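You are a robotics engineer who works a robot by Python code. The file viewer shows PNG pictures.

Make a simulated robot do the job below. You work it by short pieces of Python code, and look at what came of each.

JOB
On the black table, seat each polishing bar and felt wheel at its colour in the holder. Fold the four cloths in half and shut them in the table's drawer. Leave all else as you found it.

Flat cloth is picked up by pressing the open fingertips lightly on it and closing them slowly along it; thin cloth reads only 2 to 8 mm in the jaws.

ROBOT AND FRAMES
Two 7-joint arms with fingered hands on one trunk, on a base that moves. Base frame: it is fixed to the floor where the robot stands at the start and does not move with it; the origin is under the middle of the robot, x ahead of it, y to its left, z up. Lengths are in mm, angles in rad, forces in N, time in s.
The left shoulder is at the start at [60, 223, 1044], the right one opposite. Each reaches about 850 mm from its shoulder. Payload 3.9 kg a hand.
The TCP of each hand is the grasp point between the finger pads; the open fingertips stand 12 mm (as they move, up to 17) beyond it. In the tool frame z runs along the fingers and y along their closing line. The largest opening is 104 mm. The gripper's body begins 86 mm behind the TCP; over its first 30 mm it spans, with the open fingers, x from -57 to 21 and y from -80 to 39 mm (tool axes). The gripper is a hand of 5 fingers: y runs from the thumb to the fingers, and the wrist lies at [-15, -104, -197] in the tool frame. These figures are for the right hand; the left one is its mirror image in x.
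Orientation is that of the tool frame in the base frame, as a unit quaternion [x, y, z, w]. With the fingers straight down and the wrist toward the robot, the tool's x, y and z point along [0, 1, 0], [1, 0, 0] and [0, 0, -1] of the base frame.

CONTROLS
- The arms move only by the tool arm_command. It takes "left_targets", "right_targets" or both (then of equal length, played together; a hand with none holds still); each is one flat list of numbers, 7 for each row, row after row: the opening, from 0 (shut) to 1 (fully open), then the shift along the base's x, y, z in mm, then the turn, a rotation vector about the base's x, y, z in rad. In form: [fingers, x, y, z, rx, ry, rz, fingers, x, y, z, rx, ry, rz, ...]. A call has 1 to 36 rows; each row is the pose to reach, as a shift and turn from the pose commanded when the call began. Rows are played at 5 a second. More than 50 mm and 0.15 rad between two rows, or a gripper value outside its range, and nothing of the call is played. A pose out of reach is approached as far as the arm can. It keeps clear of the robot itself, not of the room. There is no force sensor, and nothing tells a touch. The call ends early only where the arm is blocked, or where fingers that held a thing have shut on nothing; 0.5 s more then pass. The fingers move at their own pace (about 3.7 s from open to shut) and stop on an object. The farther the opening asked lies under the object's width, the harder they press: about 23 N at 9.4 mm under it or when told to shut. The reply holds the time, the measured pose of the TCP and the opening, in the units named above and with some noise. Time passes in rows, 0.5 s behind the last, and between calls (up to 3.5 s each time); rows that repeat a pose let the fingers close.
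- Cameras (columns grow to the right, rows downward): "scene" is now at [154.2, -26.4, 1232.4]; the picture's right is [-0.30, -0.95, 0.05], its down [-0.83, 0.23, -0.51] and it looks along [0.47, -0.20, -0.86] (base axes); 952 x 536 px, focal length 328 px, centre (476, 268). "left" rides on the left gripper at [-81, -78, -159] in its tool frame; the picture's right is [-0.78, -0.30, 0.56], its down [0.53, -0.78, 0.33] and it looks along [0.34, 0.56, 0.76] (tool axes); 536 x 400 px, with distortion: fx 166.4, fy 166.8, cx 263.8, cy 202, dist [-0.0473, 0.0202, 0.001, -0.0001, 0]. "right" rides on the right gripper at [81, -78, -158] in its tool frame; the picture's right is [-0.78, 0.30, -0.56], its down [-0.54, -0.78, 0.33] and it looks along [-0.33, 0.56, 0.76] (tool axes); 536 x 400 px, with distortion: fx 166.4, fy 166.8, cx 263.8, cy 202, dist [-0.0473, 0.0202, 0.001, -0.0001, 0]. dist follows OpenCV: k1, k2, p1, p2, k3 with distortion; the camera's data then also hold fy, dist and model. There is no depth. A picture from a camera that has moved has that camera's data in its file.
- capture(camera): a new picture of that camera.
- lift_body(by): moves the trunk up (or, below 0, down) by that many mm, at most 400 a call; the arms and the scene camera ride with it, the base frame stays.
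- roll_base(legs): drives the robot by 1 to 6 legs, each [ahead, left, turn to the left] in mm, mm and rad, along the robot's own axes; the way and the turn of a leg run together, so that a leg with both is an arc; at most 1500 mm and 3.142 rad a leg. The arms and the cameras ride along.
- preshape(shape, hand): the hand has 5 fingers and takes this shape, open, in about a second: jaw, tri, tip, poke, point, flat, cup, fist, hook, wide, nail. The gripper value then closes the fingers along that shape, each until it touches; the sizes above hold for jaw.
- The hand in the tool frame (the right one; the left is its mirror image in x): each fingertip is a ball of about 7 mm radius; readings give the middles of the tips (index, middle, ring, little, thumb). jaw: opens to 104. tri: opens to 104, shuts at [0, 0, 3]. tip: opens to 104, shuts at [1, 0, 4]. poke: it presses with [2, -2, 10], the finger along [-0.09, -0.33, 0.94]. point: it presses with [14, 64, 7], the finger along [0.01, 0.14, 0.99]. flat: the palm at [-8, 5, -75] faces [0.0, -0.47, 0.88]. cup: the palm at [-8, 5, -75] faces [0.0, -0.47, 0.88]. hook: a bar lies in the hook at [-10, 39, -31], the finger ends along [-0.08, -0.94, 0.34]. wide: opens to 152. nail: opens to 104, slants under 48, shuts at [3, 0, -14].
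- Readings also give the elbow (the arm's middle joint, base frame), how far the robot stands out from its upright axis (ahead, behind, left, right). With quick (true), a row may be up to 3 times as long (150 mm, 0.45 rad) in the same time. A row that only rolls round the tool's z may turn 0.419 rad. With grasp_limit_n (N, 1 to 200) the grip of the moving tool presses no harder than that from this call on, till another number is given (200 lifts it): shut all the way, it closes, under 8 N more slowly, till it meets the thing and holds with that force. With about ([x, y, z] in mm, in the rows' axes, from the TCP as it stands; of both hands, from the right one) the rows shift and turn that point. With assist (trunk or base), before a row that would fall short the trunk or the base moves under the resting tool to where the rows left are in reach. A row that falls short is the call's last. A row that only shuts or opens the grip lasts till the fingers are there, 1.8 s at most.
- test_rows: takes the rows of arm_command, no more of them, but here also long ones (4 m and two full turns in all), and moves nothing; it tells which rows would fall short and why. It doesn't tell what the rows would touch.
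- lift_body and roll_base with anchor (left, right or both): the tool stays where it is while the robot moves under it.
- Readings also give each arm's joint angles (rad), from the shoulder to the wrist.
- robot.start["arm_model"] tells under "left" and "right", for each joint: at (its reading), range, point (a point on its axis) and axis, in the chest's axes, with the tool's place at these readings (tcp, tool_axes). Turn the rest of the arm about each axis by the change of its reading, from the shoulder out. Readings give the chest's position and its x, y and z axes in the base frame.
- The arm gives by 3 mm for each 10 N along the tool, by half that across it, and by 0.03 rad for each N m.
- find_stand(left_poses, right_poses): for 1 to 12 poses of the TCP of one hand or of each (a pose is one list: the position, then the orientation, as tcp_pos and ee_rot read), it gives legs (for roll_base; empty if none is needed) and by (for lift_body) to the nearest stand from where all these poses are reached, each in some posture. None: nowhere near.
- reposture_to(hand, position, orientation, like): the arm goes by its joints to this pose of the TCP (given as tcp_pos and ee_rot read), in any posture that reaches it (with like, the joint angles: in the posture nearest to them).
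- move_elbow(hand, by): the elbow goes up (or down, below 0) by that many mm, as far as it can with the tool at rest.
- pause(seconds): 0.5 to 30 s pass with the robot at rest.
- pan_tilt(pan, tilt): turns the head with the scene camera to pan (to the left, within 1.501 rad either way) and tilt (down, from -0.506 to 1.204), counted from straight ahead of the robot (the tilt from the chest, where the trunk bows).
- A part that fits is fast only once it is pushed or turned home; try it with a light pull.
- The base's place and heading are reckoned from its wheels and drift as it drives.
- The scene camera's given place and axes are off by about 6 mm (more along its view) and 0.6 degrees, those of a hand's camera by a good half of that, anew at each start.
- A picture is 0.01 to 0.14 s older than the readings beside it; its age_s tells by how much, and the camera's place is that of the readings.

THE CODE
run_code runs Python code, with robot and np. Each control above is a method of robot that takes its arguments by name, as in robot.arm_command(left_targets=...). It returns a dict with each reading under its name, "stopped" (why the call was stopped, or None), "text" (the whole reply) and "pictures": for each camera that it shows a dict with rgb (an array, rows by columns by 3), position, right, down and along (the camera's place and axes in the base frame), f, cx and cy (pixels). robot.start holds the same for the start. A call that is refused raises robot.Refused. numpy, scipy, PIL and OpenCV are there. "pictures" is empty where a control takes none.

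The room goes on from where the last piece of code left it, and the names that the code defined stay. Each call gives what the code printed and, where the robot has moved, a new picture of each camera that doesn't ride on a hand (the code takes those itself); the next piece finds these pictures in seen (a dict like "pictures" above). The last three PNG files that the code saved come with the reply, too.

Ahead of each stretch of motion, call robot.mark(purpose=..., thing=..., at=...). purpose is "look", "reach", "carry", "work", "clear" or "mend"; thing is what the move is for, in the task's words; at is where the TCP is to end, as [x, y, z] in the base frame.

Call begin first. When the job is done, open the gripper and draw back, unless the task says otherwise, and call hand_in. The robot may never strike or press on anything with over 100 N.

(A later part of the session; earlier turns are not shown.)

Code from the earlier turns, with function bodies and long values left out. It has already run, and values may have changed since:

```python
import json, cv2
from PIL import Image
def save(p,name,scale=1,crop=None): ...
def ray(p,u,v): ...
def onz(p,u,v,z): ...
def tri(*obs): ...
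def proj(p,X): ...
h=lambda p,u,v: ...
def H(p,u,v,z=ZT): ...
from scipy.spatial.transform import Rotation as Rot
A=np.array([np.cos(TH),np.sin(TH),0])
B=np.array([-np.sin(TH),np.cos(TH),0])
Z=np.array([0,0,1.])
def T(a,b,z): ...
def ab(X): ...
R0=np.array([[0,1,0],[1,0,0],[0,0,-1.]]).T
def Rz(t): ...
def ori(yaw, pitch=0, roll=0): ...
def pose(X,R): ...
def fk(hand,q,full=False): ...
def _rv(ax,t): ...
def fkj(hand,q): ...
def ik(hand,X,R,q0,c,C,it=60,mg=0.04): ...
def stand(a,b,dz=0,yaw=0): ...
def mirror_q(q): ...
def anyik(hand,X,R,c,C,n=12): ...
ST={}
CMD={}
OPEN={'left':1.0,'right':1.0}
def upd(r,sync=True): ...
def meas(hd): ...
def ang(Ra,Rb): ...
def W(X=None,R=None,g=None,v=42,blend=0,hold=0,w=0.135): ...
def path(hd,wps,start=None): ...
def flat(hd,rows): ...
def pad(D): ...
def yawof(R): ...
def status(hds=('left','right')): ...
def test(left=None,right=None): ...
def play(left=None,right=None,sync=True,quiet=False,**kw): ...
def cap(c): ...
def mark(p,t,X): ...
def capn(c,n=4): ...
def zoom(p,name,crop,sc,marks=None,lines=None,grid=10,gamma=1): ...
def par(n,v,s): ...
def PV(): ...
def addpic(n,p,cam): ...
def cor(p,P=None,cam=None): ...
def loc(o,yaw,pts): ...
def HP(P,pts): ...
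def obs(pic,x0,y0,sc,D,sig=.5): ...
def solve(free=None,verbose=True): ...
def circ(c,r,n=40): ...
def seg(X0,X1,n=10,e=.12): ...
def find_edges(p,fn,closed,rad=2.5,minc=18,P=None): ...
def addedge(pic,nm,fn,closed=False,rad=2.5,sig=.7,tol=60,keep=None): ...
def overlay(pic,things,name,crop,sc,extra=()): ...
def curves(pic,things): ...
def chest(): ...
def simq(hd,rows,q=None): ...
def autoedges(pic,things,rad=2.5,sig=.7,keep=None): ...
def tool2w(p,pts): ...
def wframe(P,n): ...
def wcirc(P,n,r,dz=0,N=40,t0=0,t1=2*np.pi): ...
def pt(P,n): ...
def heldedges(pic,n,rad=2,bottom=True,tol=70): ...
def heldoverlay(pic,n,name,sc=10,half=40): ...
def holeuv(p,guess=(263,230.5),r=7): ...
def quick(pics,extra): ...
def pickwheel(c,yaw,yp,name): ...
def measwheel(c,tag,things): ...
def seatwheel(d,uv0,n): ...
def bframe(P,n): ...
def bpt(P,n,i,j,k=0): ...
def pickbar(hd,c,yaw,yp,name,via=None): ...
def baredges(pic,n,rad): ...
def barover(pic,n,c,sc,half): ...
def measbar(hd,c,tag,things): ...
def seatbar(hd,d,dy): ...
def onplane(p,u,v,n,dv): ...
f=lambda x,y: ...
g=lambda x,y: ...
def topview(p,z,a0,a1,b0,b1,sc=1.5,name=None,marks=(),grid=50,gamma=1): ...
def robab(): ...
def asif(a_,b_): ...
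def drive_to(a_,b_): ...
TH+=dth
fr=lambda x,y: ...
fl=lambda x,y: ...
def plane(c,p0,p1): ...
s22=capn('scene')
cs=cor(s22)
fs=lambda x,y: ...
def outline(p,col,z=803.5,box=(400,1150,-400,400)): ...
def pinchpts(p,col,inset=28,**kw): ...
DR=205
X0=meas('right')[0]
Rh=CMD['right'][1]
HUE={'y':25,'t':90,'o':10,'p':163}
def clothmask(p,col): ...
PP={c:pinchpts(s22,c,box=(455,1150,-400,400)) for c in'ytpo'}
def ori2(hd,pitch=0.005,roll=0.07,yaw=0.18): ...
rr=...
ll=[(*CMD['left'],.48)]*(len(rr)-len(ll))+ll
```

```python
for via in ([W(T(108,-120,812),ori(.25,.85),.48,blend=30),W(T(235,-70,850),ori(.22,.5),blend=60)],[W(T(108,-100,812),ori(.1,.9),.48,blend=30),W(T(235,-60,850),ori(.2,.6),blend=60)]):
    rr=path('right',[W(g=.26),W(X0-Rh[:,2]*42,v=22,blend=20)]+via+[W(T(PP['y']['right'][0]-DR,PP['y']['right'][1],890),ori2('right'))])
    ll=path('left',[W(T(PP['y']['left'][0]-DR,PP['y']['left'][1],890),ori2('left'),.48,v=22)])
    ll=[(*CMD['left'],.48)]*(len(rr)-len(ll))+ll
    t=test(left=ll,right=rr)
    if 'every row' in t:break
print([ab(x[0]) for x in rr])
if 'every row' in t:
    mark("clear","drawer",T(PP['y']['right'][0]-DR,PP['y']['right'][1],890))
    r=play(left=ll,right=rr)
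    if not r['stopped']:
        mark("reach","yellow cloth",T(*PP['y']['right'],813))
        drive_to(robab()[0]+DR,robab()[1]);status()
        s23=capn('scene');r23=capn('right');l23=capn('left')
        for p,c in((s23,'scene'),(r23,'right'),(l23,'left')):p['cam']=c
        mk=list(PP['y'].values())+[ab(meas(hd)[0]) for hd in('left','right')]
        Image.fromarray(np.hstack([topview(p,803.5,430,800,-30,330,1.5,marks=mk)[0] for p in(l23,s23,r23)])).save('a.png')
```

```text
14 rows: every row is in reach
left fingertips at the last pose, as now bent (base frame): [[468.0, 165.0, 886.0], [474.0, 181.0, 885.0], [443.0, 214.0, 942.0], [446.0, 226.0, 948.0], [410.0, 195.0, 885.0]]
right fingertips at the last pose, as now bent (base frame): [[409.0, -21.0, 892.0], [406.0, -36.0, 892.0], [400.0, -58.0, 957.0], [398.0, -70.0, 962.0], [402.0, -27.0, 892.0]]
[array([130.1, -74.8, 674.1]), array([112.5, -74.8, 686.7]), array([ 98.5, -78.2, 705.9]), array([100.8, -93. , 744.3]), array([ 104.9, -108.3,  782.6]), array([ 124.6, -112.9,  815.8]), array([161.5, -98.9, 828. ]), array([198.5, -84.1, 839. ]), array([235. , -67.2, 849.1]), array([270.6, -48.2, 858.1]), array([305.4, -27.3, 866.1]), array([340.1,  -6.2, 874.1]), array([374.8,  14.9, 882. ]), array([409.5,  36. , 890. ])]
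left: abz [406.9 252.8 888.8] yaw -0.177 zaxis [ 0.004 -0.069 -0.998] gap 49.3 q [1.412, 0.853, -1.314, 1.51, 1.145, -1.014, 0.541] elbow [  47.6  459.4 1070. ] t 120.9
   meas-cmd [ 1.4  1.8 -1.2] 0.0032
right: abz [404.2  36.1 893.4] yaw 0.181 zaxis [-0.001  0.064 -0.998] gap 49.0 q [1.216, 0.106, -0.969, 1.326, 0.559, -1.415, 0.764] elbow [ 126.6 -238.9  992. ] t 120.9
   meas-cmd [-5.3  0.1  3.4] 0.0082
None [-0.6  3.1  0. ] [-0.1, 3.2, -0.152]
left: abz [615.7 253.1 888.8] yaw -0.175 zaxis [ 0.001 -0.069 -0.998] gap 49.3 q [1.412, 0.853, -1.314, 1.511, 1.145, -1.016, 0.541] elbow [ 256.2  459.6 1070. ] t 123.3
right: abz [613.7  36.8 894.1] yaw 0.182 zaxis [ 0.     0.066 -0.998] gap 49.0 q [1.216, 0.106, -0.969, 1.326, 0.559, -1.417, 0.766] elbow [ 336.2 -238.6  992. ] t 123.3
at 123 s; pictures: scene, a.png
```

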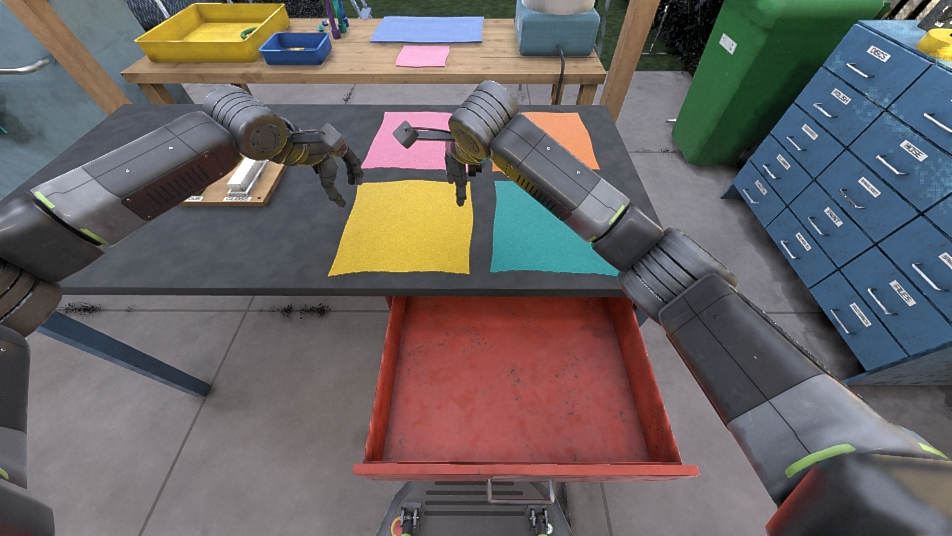

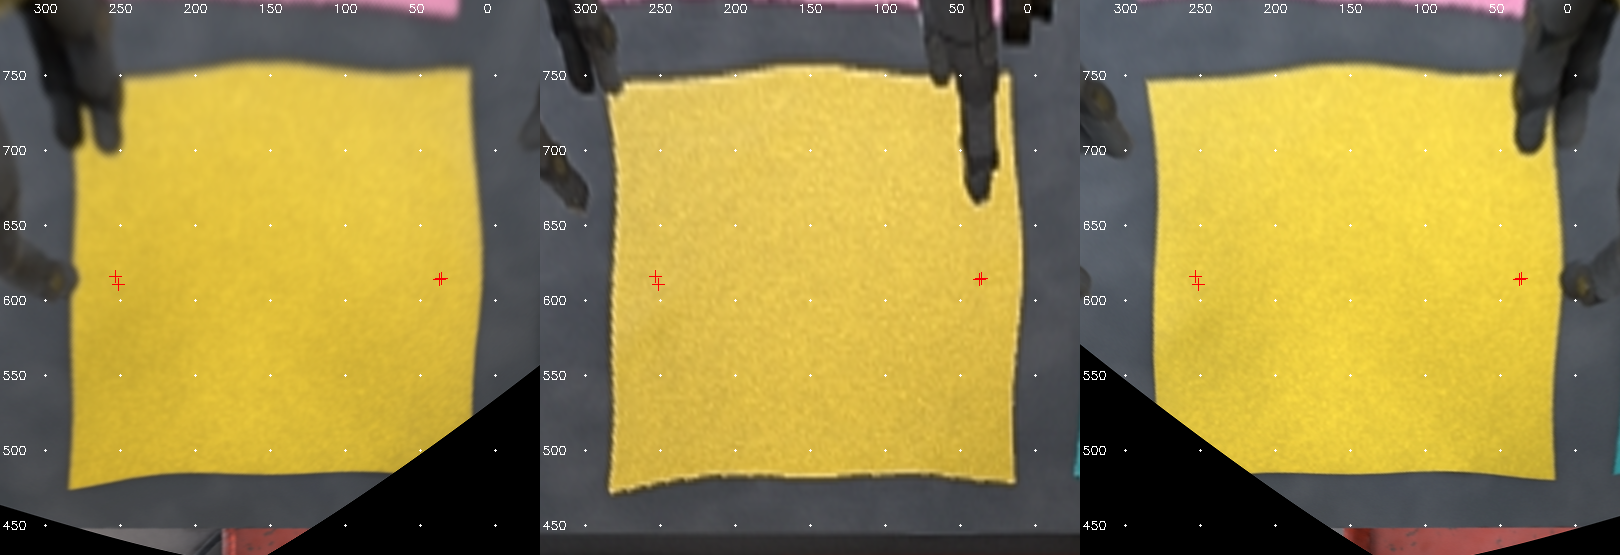

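```python
HDS=('left','right')
def both(fn): return {hd:path(hd,fn(hd,1 if hd=='left' else -1)) for hd in HDS}
def snap(tag=None):
    D={c:capn(c,2) for c in('left','scene','right')}
    for c in D:D[c]['cam']=c
    return D
def show(D,name='a.png',hc=(150,110,380,340),sc=3.4):
    Image.fromarray(np.hstack([zoom(D['left'],None,hc,sc,grid=0),zoom(D['right'],None,hc,sc,grid=0)])).save(name)
PT={'left':np.array([613.5,252]),'right':np.array([617.5,36])}
rows=both(lambda hd,s:[W(T(*PT[hd],826),ori2(hd),.48,v=25),W(T(*PT[hd],813),v=5)])
if 'every row' in test(**rows):
    play(**rows,sync=False)
    for hd in HDS:print(np.array(ST[hd+'_fingertips'])[[0,1,4]].tolist())
    D=snap();show(D)
```

```text
6 rows: every row is in reach
left fingertips at the last pose, as now bent (base frame): [[673.0, 132.0, 810.0], [679.0, 148.0, 809.0], [648.0, 181.0, 866.0], [651.0, 193.0, 872.0], [615.0, 162.0, 810.0]]
right fingertips at the last pose, as now bent (base frame): [[647.0, -53.0, 811.0], [648.0, -71.0, 810.0], [608.0, -91.0, 867.0], [607.0, -103.0, 873.0], [582.0, -63.0, 810.0]]
left: abz [613.7 251.9 813.3] yaw -0.177 zaxis [ 0.006 -0.069 -0.998] gap 49.3 q [1.272, 0.833, -1.335, 1.468, 1.042, -0.873, 0.567] elbow [ 251.9  454.8 1037. ] t 125.4
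   meas-cmd [ 0.2 -0.1  0.3] 0.0032
right: abz [617.4  36.7 813.6] yaw 0.183 zaxis [ 0.006  0.071 -0.997] gap 49.0 q [1.094, 0.105, -1.007, 1.251, 0.471, -1.248, 0.768] elbow [ 318.8 -237.3  956. ] t 125.4
   meas-cmd [-0.1  0.7  0.6] 0.0041
[[-8.2, 31.6, 4.1], [8.6, 32.1, 4.0], [-0.3, -32.4, 2.4]]
[[9.3, 31.7, 4.0], [-9.1, 31.8, 4.4], [-0.4, -33.9, 2.6]]
at 125 s; pictures: scene, a.png
```

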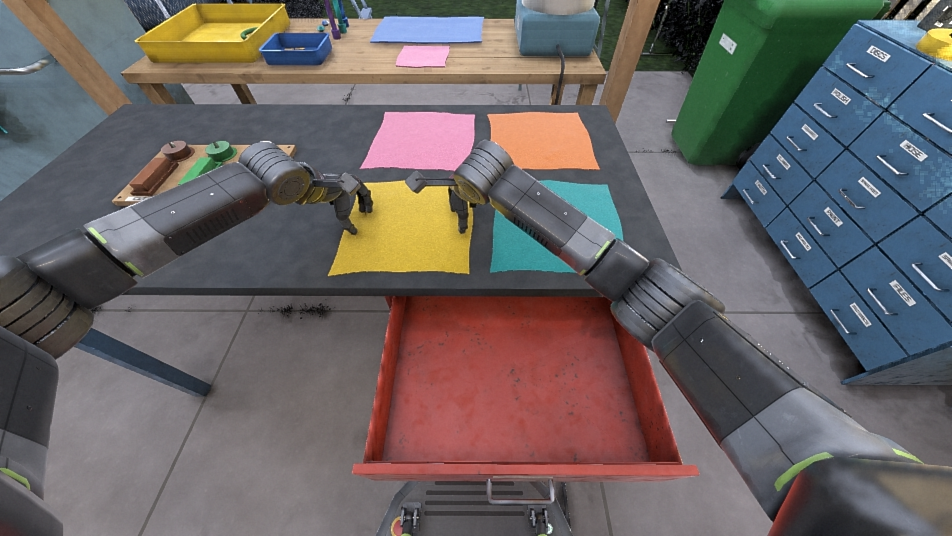

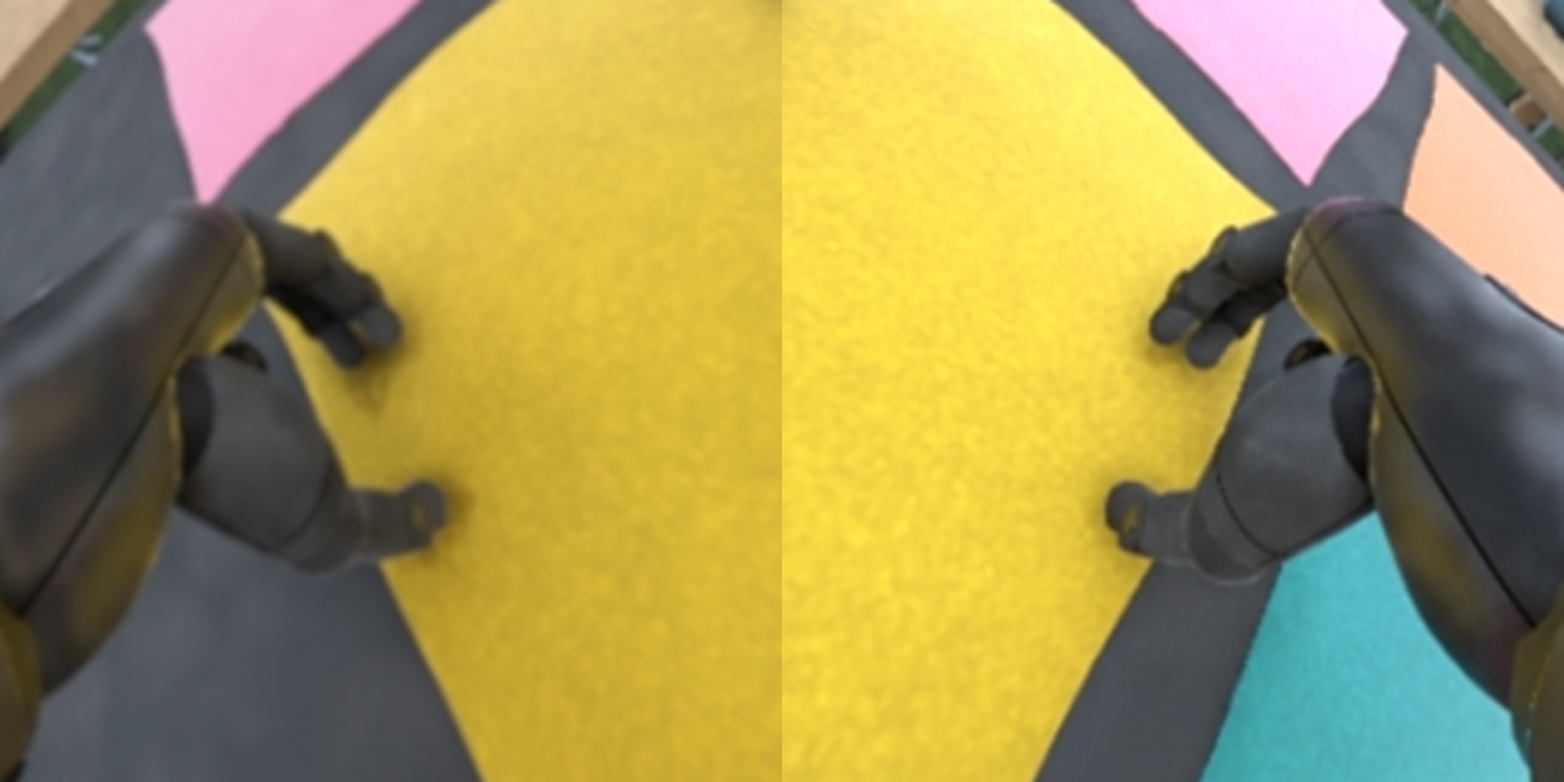

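```python
rows=both(lambda hd,s:[W(CMD[hd][0]-Z*3,v=3)])
play(**rows,sync=False)
for hd in HDS:print(np.array(ST[hd+'_fingertips'])[[0,1,4]].tolist())
```

```text
left: abz [614.  251.6 812.9] yaw -0.177 zaxis [ 0.008 -0.071 -0.997] gap 49.7 q [1.271, 0.829, -1.333, 1.463, 1.042, -0.871, 0.565] elbow [ 252.   453.9 1037. ] t 126.0
   meas-cmd [ 0.5 -0.4  2.9] 0.004
right: abz [617.1  36.5 812.1] yaw 0.183 zaxis [ 0.006  0.071 -0.997] gap 49.0 q [1.093, 0.103, -1.007, 1.246, 0.471, -1.243, 0.768] elbow [ 317.8 -237.5  955. ] t 126.0
   meas-cmd [-0.4  0.5  2.1] 0.0041
[[-8.2, 31.6, 4.1], [8.6, 32.1, 4.0], [-0.3, -32.4, 2.4]]
[[9.3, 31.7, 4.0], [-9.1, 31.8, 4.4], [0.1, -31.9, 2.1]]
at 126 s; pictures: scene
```

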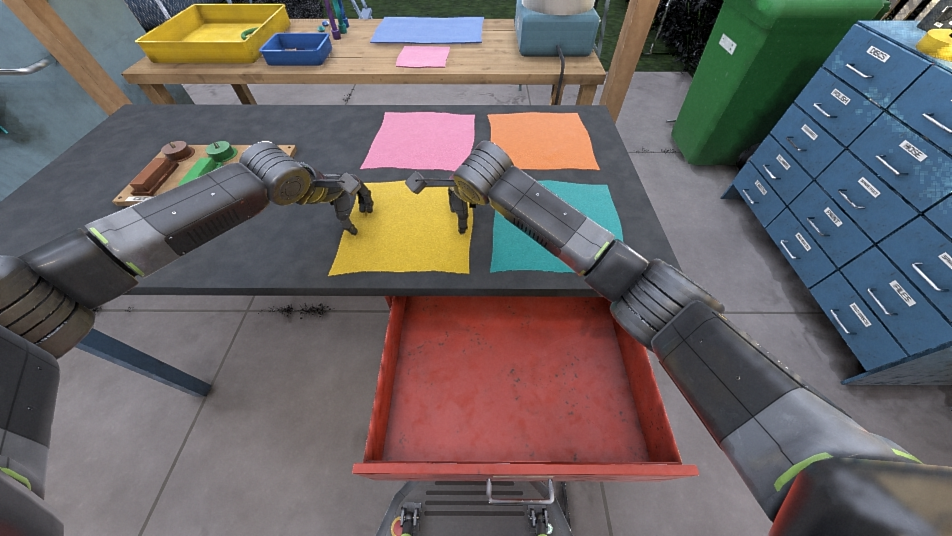

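```python
def closing(g0,g1,step=.04,R=None,dz=0):
    n=int(np.ceil((g0-g1)/step));gs=np.linspace(g0,g1,n+1)[1:]
    return {hd:[(CMD[hd][0]+Z*dz*(k+1)/n,CMD[hd][1] if R is None else R[hd],g) for k,g in enumerate(gs)] for hd in HDS}
mark("work","yellow cloth",T(*PT['right'],812))
Rp={hd:Rot.from_rotvec(-B*0.018).as_matrix()@CMD[hd][1] for hd in HDS}
play(**closing(.48,.24,R=Rp),sync=False)
for hd in HDS:print(np.array(ST[hd+'_fingertips'])[[0,1,4]].tolist())
D=snap();show(D)
Image.fromarray(np.hstack([topview(D[c],803.5,430,800,-30,330,1.5)[0] for c in('left','scene','right')])).save('b.png')
```

```text
STOPPED stopped in row 2 (right hand): the held thing left the tool; the commanded pose is now the measured one
time_s: 127.5
left_tcp_pos: [648.5, 149.3, 814.2]
left_ee_rot: [0.815, 0.578, -0.018, 0.034]
left_finger_gap: 46.4
left_shape: tri
left_fingertips: [[-9.0, 28.4, 4.5], [8.8, 28.1, 3.4], [25.1, -8.1, -56.1], [35.7, -8.6, -61.8], [1.3, -34.5, 4.2]]
left_joint angles: [1.267, 0.831, -1.33, 1.47, 1.026, -0.86, 0.576]
left_elbow: [321.0, 408.0, 1036.0]
right_tcp_pos: [616.7, -62.3, 812.8]
right_ee_rot: [0.698, 0.715, 0.035, -0.012]
right_finger_gap: 42.5
right_shape: tri
right_fingertips: [[9.0, 28.3, 3.9], [-8.8, 28.7, 4.1], [-25.1, -7.4, -55.4], [-37.9, -8.0, -62.2], [0.6, -30.3, 2.8]]
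right_join
left: abz [616.5 250.5 814.2] yaw -0.176 zaxis [ 0.022 -0.074 -0.997] gap 46.4 q [1.267, 0.831, -1.33, 1.47, 1.026, -0.86, 0.576] elbow [ 252.   453.9 1036. ] t 127.5
   meas-cmd [0. 0. 0.] 0.0
right: abz [618.8  36.6 812.8] yaw 0.183 zaxis [ 0.021  0.071 -0.997] gap 42.5 q [1.089, 0.106, -1.011, 1.258, 0.456, -1.237, 0.775] elbow [ 318.  -238.5  954. ] t 127.5
   meas-cmd [0. 0. 0.] 0.0
[[-9.0, 28.4, 4.5], [8.8, 28.1, 3.4], [1.3, -34.5, 4.2]]
[[9.0, 28.3, 3.9], [-8.8, 28.7, 4.1], [0.6, -30.3, 2.8]]
at 128 s; pictures: scene, a.png, b.png
```

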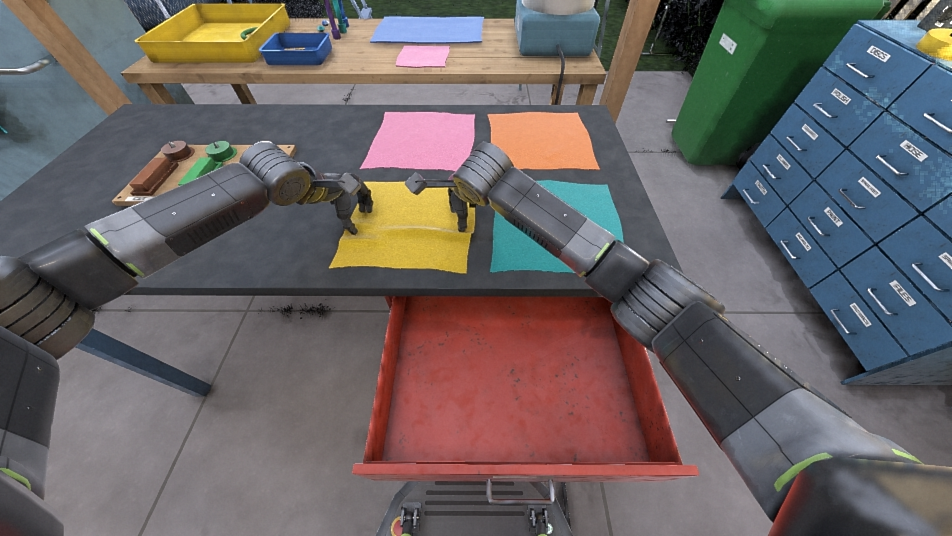

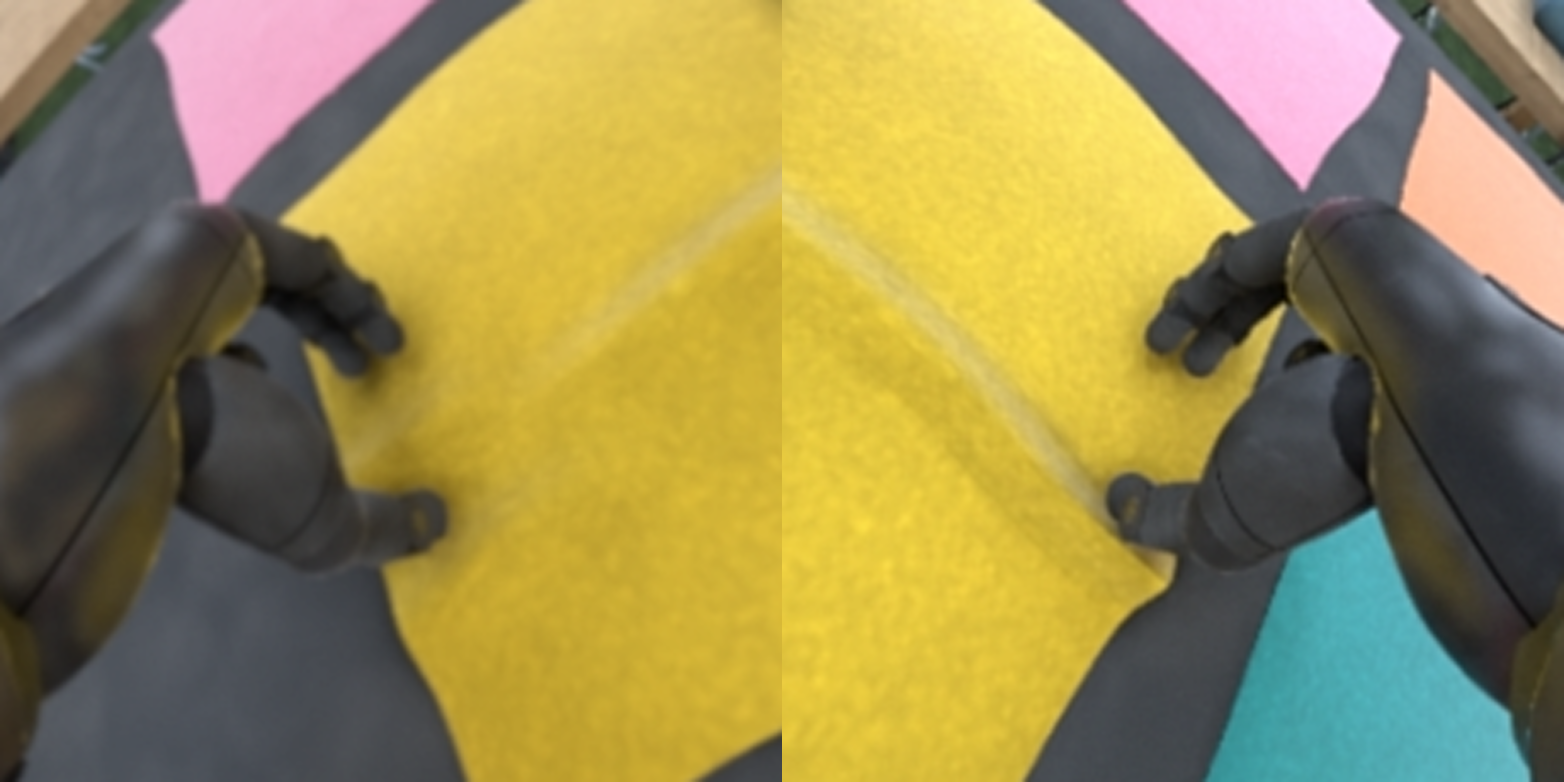

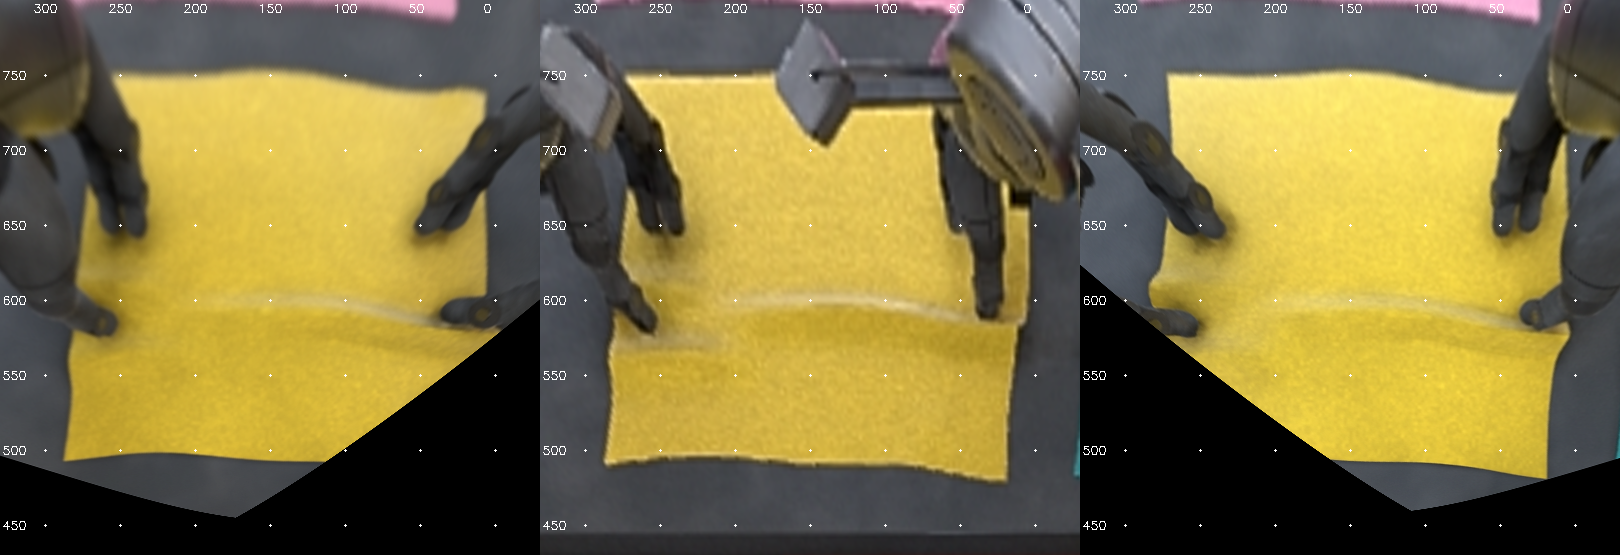

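```python
OPEN['left']=.44;OPEN['right']=.41
mark("mend","yellow cloth",T(603,34,814))
rows=path('right',[W(CMD['right'][0]+Z*14,g=.48,v=8),W(T(603,34,832),v=12)])
play(right=rows)
D=snap();show(D)
Image.fromarray(np.hstack([topview(D[c],802.5,430,800,-30,330,1.5,marks=[ab(meas(hd)[0]) for hd in HDS])[0] for c in('left','scene','right')])).save('b.png')
print(np.array(ST['left_fingertips'])[[0,1,4]].tolist());status(['left'])
```

```text
right: abz [602.   34.  831.7] yaw 0.183 zaxis [ 0.022  0.073 -0.997] gap 50.0 q [1.086, 0.136, -0.998, 1.368, 0.457, -1.318, 0.799] elbow [ 316.4 -247.8  953. ] t 129.0
   meas-cmd [-1.  -0.  -0.3] 0.002
[[-9.0, 28.4, 4.5], [8.8, 28.1, 3.4], [0.0, -28.9, 3.1]]
left: abz [614.6 251.5 813.5] yaw -0.176 zaxis [ 0.019 -0.071 -0.997] gap 41.8 q [1.267, 0.833, -1.332, 1.47, 1.028, -0.864, 0.574] elbow [ 251.9  454.8 1036. ] t 129.0
at 129 s; pictures: scene, a.png, b.png
```

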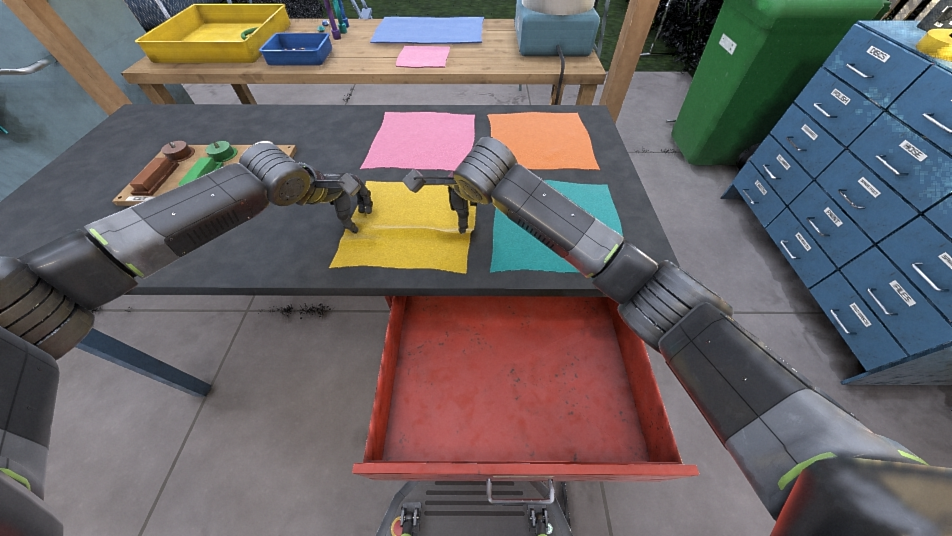

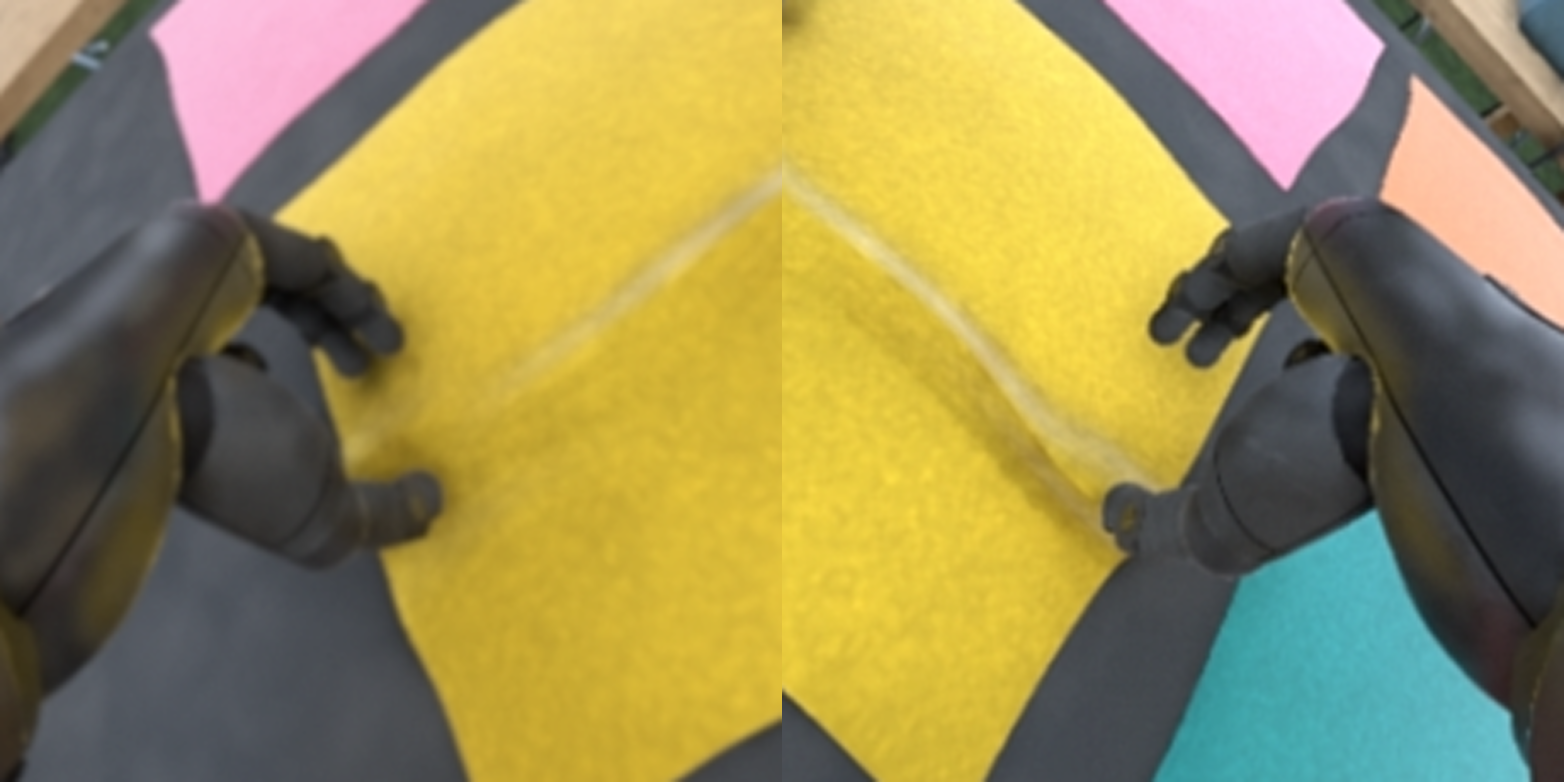

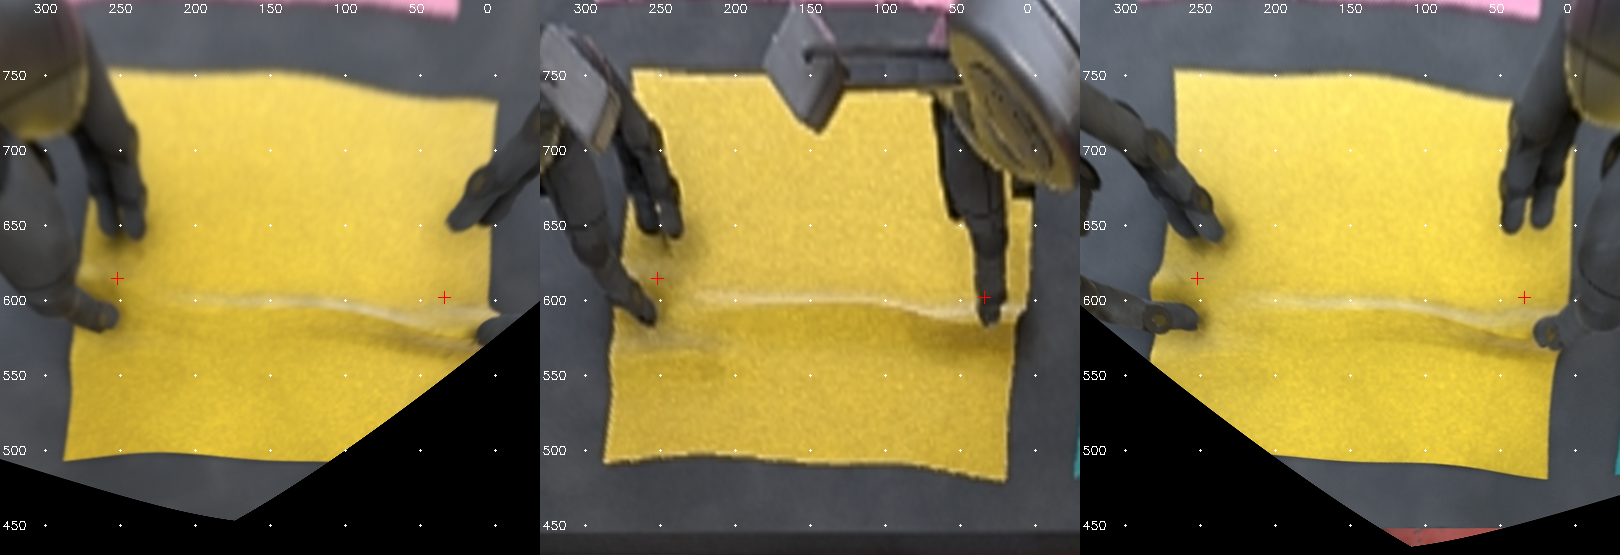

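```python
Rr_=ori2('right',pitch=0.014)
mark("work","yellow cloth",T(609,33,812))
play(right=path('right',[W(T(609,33,828),Rr_,.68,hold=2),W(T(609,33,816),v=6),W(T(609,33,811.8),v=3)]),sync=False)
print(np.array(ST['right_fingertips'])[[0,1,4]].tolist())
D=snap();Image.fromarray(np.hstack([topview(D[c],802.5,430,800,-30,330,1.5,marks=[ab(meas(hd)[0]) for hd in HDS])[0] for c in('left','scene','right')])).save('c.png')
Xl=CMD['left'][0].copy();Xl[2]=812.6
gl=np.r_[[.41]*5,np.linspace(.41,0,9)[1:]];gr=np.linspace(.68,0,14)[1:]
r=play(left=[(Xl,CMD['left'][1],g) for g in gl]+[(Xl,CMD['left'][1],0)]*2,right=[(*CMD['right'],g) for g in gr]+[(*CMD['right'],0)]*2,sync=False)
for hd in HDS:print(np.array(ST[hd+'_fingertips'])[[0,1,4]].tolist())
D=snap();show(D)
Image.fromarray(np.hstack([topview(D[c],802.5,430,800,-30,330,1.5,marks=[ab(meas(hd)[0]) for hd in HDS])[0] for c in('left','scene','right')])).save('b.png')
```

```text
right: abz [609.8  32.9 813.5] yaw 0.184 zaxis [ 0.013  0.071 -0.997] gap 71.3 q [1.072, 0.124, -1.0, 1.302, 0.456, -1.265, 0.777] elbow [ 314.8 -244.   950. ] t 130.7
   meas-cmd [ 0.8 -0.1  1.7] 0.0048
[[9.5, 41.3, 4.1], [-9.5, 42.3, 4.1], [0.3, -42.2, 2.3]]
STOPPED stopped in row 6 (left hand): the held thing left the tool; the commanded pose is now the measured one
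time_s: 134.4
left_tcp_pos: [649.2, 149.1, 813.8]
left_ee_rot: [0.815, 0.578, -0.017, 0.033]
left_finger_gap: 39.2
left_shape: tri
left_fingertips: [[-9.0, 25.6, 3.4], [9.3, 26.5, 4.3], [24.5, -7.0, -55.5], [37.3, -9.3, -62.3], [0.4, -28.8, 2.6]]
left_joint angles: [1.267, 0.827, -1.33, 1.464, 1.026, -0.86, 0.572]
left_elbow: [322.0, 407.0, 1036.0]
right_tcp_pos: [606.2, -64.1, 813.2]
right_ee_rot: [0.698, 0.715, 0.031, -0.019]
right_finger_gap: 37.4
right_shape: tri
right_fingertips: [[8.7, 26.0, 4.4], [-9.5, 26.0, 4.1], [-25.0, -6.2, -54.9], [-35.7, -8.4, -60.5], [-0.6, -25.0, 3.7]]
right_jo
left: abz [617.2 250.4 813.8] yaw -0.176 zaxis [ 0.022 -0.071 -0.997] gap 39.2 q [1.267, 0.827, -1.33, 1.464, 1.026, -0.86, 0.572] elbow [ 253.2  453.  1036. ] t 134.4
   meas-cmd [0. 0. 0.] 0.0
right: abz [608.7  33.1 813.2] yaw 0.183 zaxis [ 0.005  0.073 -0.997] gap 37.4 q [1.073, 0.122, -0.998, 1.302, 0.461, -1.272, 0.775] elbow [ 314.8 -244.   950. ] t 134.4
   meas-cmd [0. 0. 0.] 0.0
[[-9.0, 25.6, 3.4], [9.3, 26.5, 4.3], [0.4, -28.8, 2.6]]
[[8.7, 26.0, 4.4], [-9.5, 26.0, 4.1], [-0.6, -25.0, 3.7]]
at 135 s; pictures: scene, c.png, a.png, b.png
```

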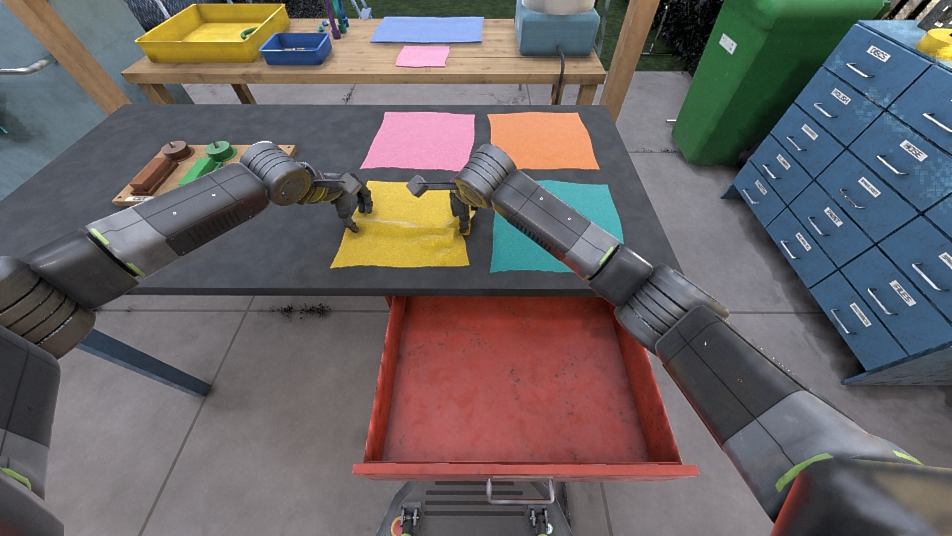

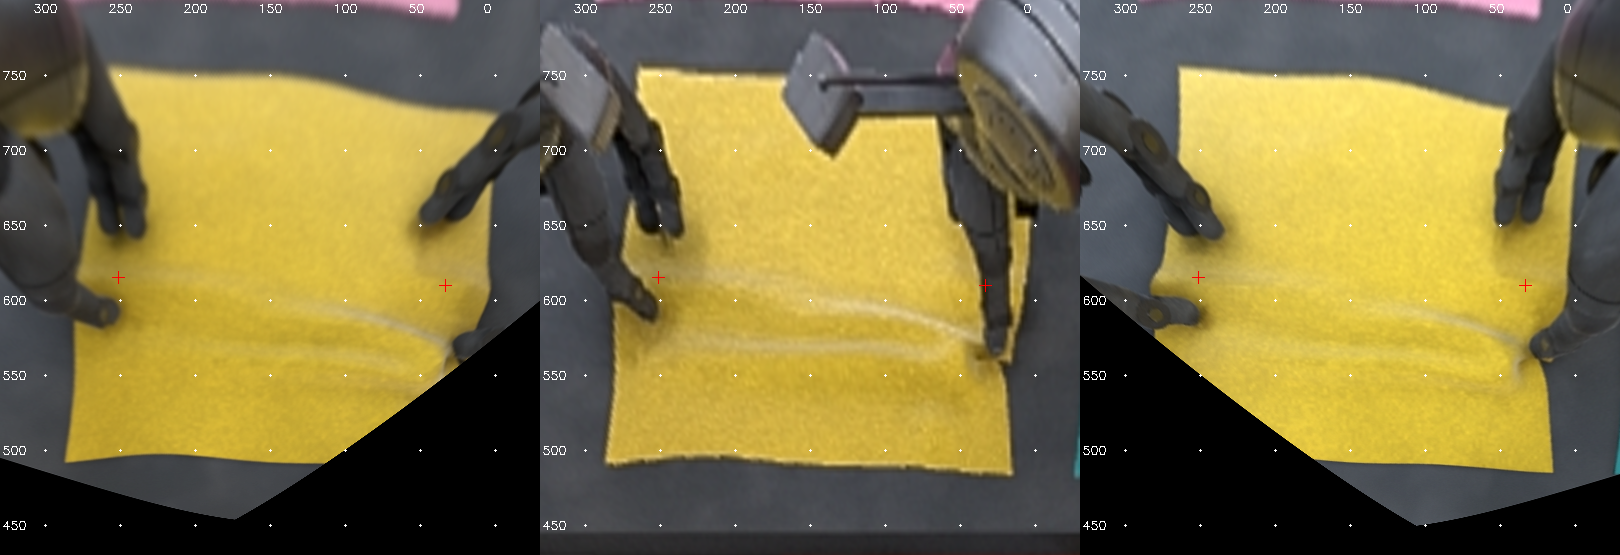

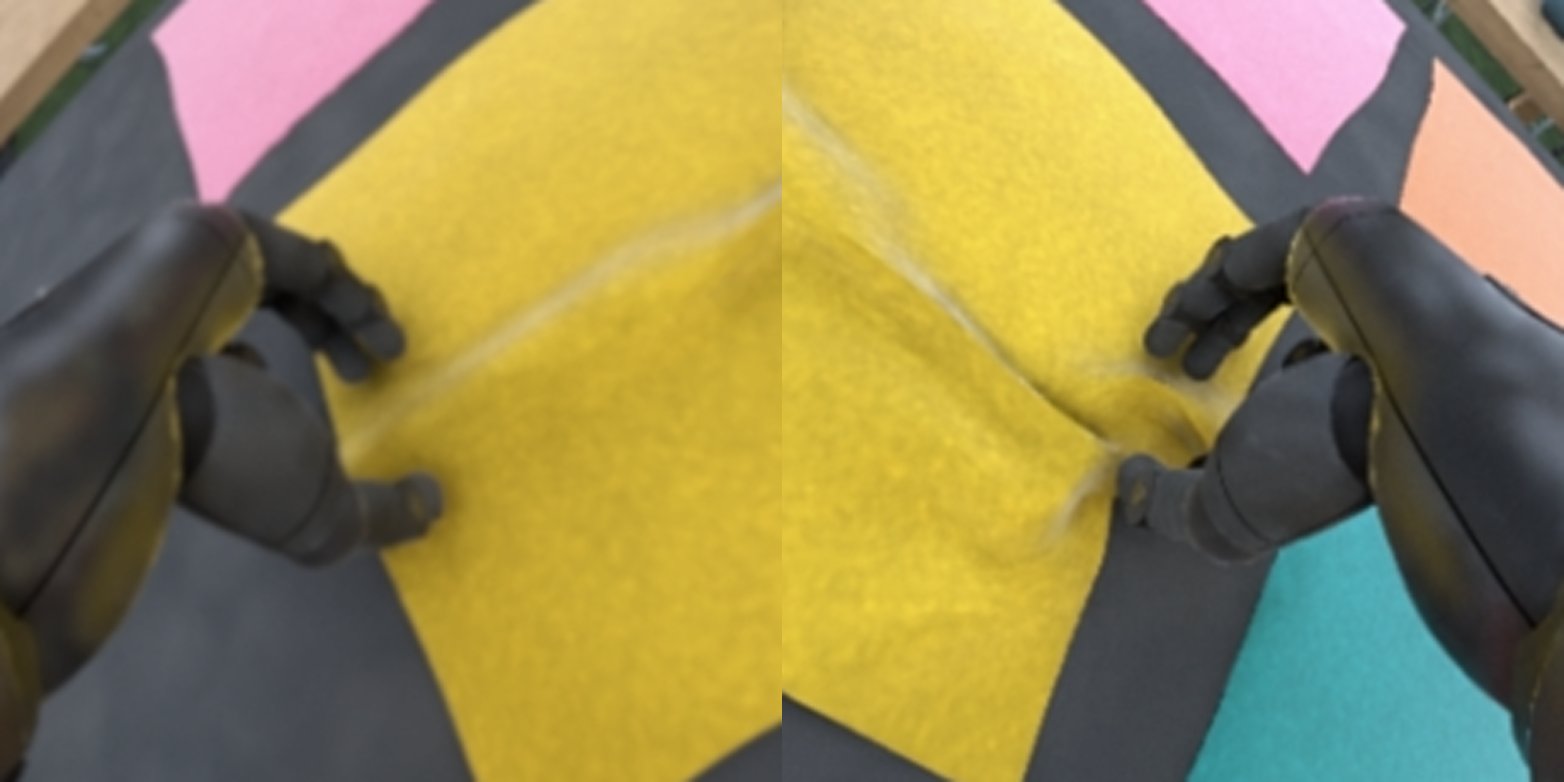

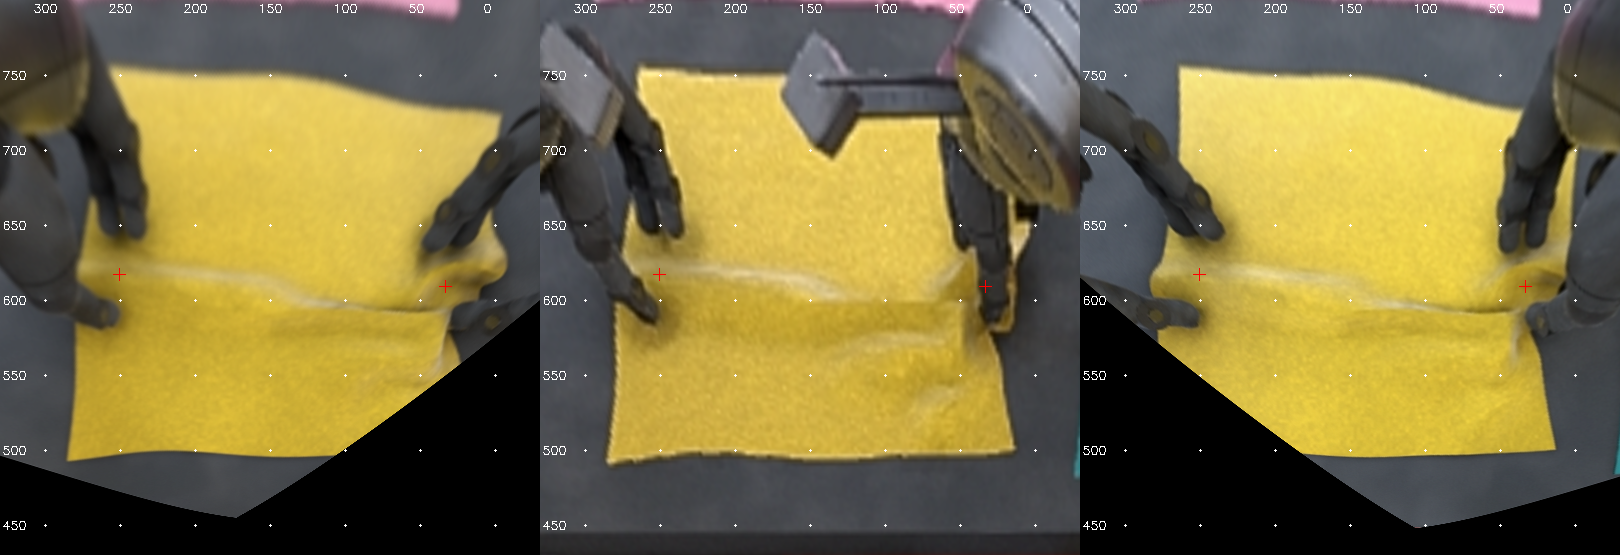

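```python
print(r['text'])
D=snap()
def enh(im):
    g=im.astype(float);m=cv2.GaussianBlur(g,(0,0),25);return np.clip(m+(g-m)*2.2,0,255).astype(np.uint8)
Image.fromarray(enh(zoom(D['right'],None,(120,120,320,330),6))).save('a.png')
Image.fromarray(enh(zoom(D['left'],None,(210,60,536,330),4))).save('b.png')
Image.fromarray(enh(zoom(D['scene'],None,(320,170,490,280),8))).save('c.png')
```

```text
time_s: 134.4
left_tcp_pos: [649.2, 149.1, 813.8]
left_ee_rot: [0.815, 0.578, -0.017, 0.033]
left_finger_gap: 39.2
left_shape: tri
left_fingertips: [[-9.0, 25.6, 3.4], [9.3, 26.5, 4.3], [24.5, -7.0, -55.5], [37.3, -9.3, -62.3], [0.4, -28.8, 2.6]]
left_joint angles: [1.267, 0.827, -1.33, 1.464, 1.026, -0.86, 0.572]
left_elbow: [322.0, 407.0, 1036.0]
right_tcp_pos: [606.2, -64.1, 813.2]
right_ee_rot: [0.698, 0.715, 0.031, -0.019]
right_finger_gap: 37.4
right_shape: tri
right_fingertips: [[8.7, 26.0, 4.4], [-9.5, 26.0, 4.1], [-25.0, -6.2, -54.9], [-35.7, -8.4, -60.5], [-0.6, -25.0, 3.7]]
right_joint angles: [1.073, 0.122, -0.998, 1.302, 0.461, -1.272, 0.775]
right_elbow: [272.0, -291.0, 950.0]
left joints allow a turn about the tool's z of: [1.396, -2.269]
right joints allow a turn about the tool's z of: [1.396, -1.396]
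trunk travel left (down, up): [-239.0, 152.0]
robot x, y, heading: [-0.1, 3.2, -0.152]
stands out: [680.0, 400.0, 520.0, 320.0]
chest position: [-2.6, 3.0, 1123.4]
chest axes: [[0.9842, -0.1543, -0.0867], [0.1548, 0.9879, -0.0012], [0.0859, -0.0123, 0.9962]]
head pan, tilt: [-0.002, 0.85]
stopped in row 6 (left hand): the held thing left the tool; the commanded pose is now the measured one
at 135 s; pictures: a.png, b.png, c.png
```

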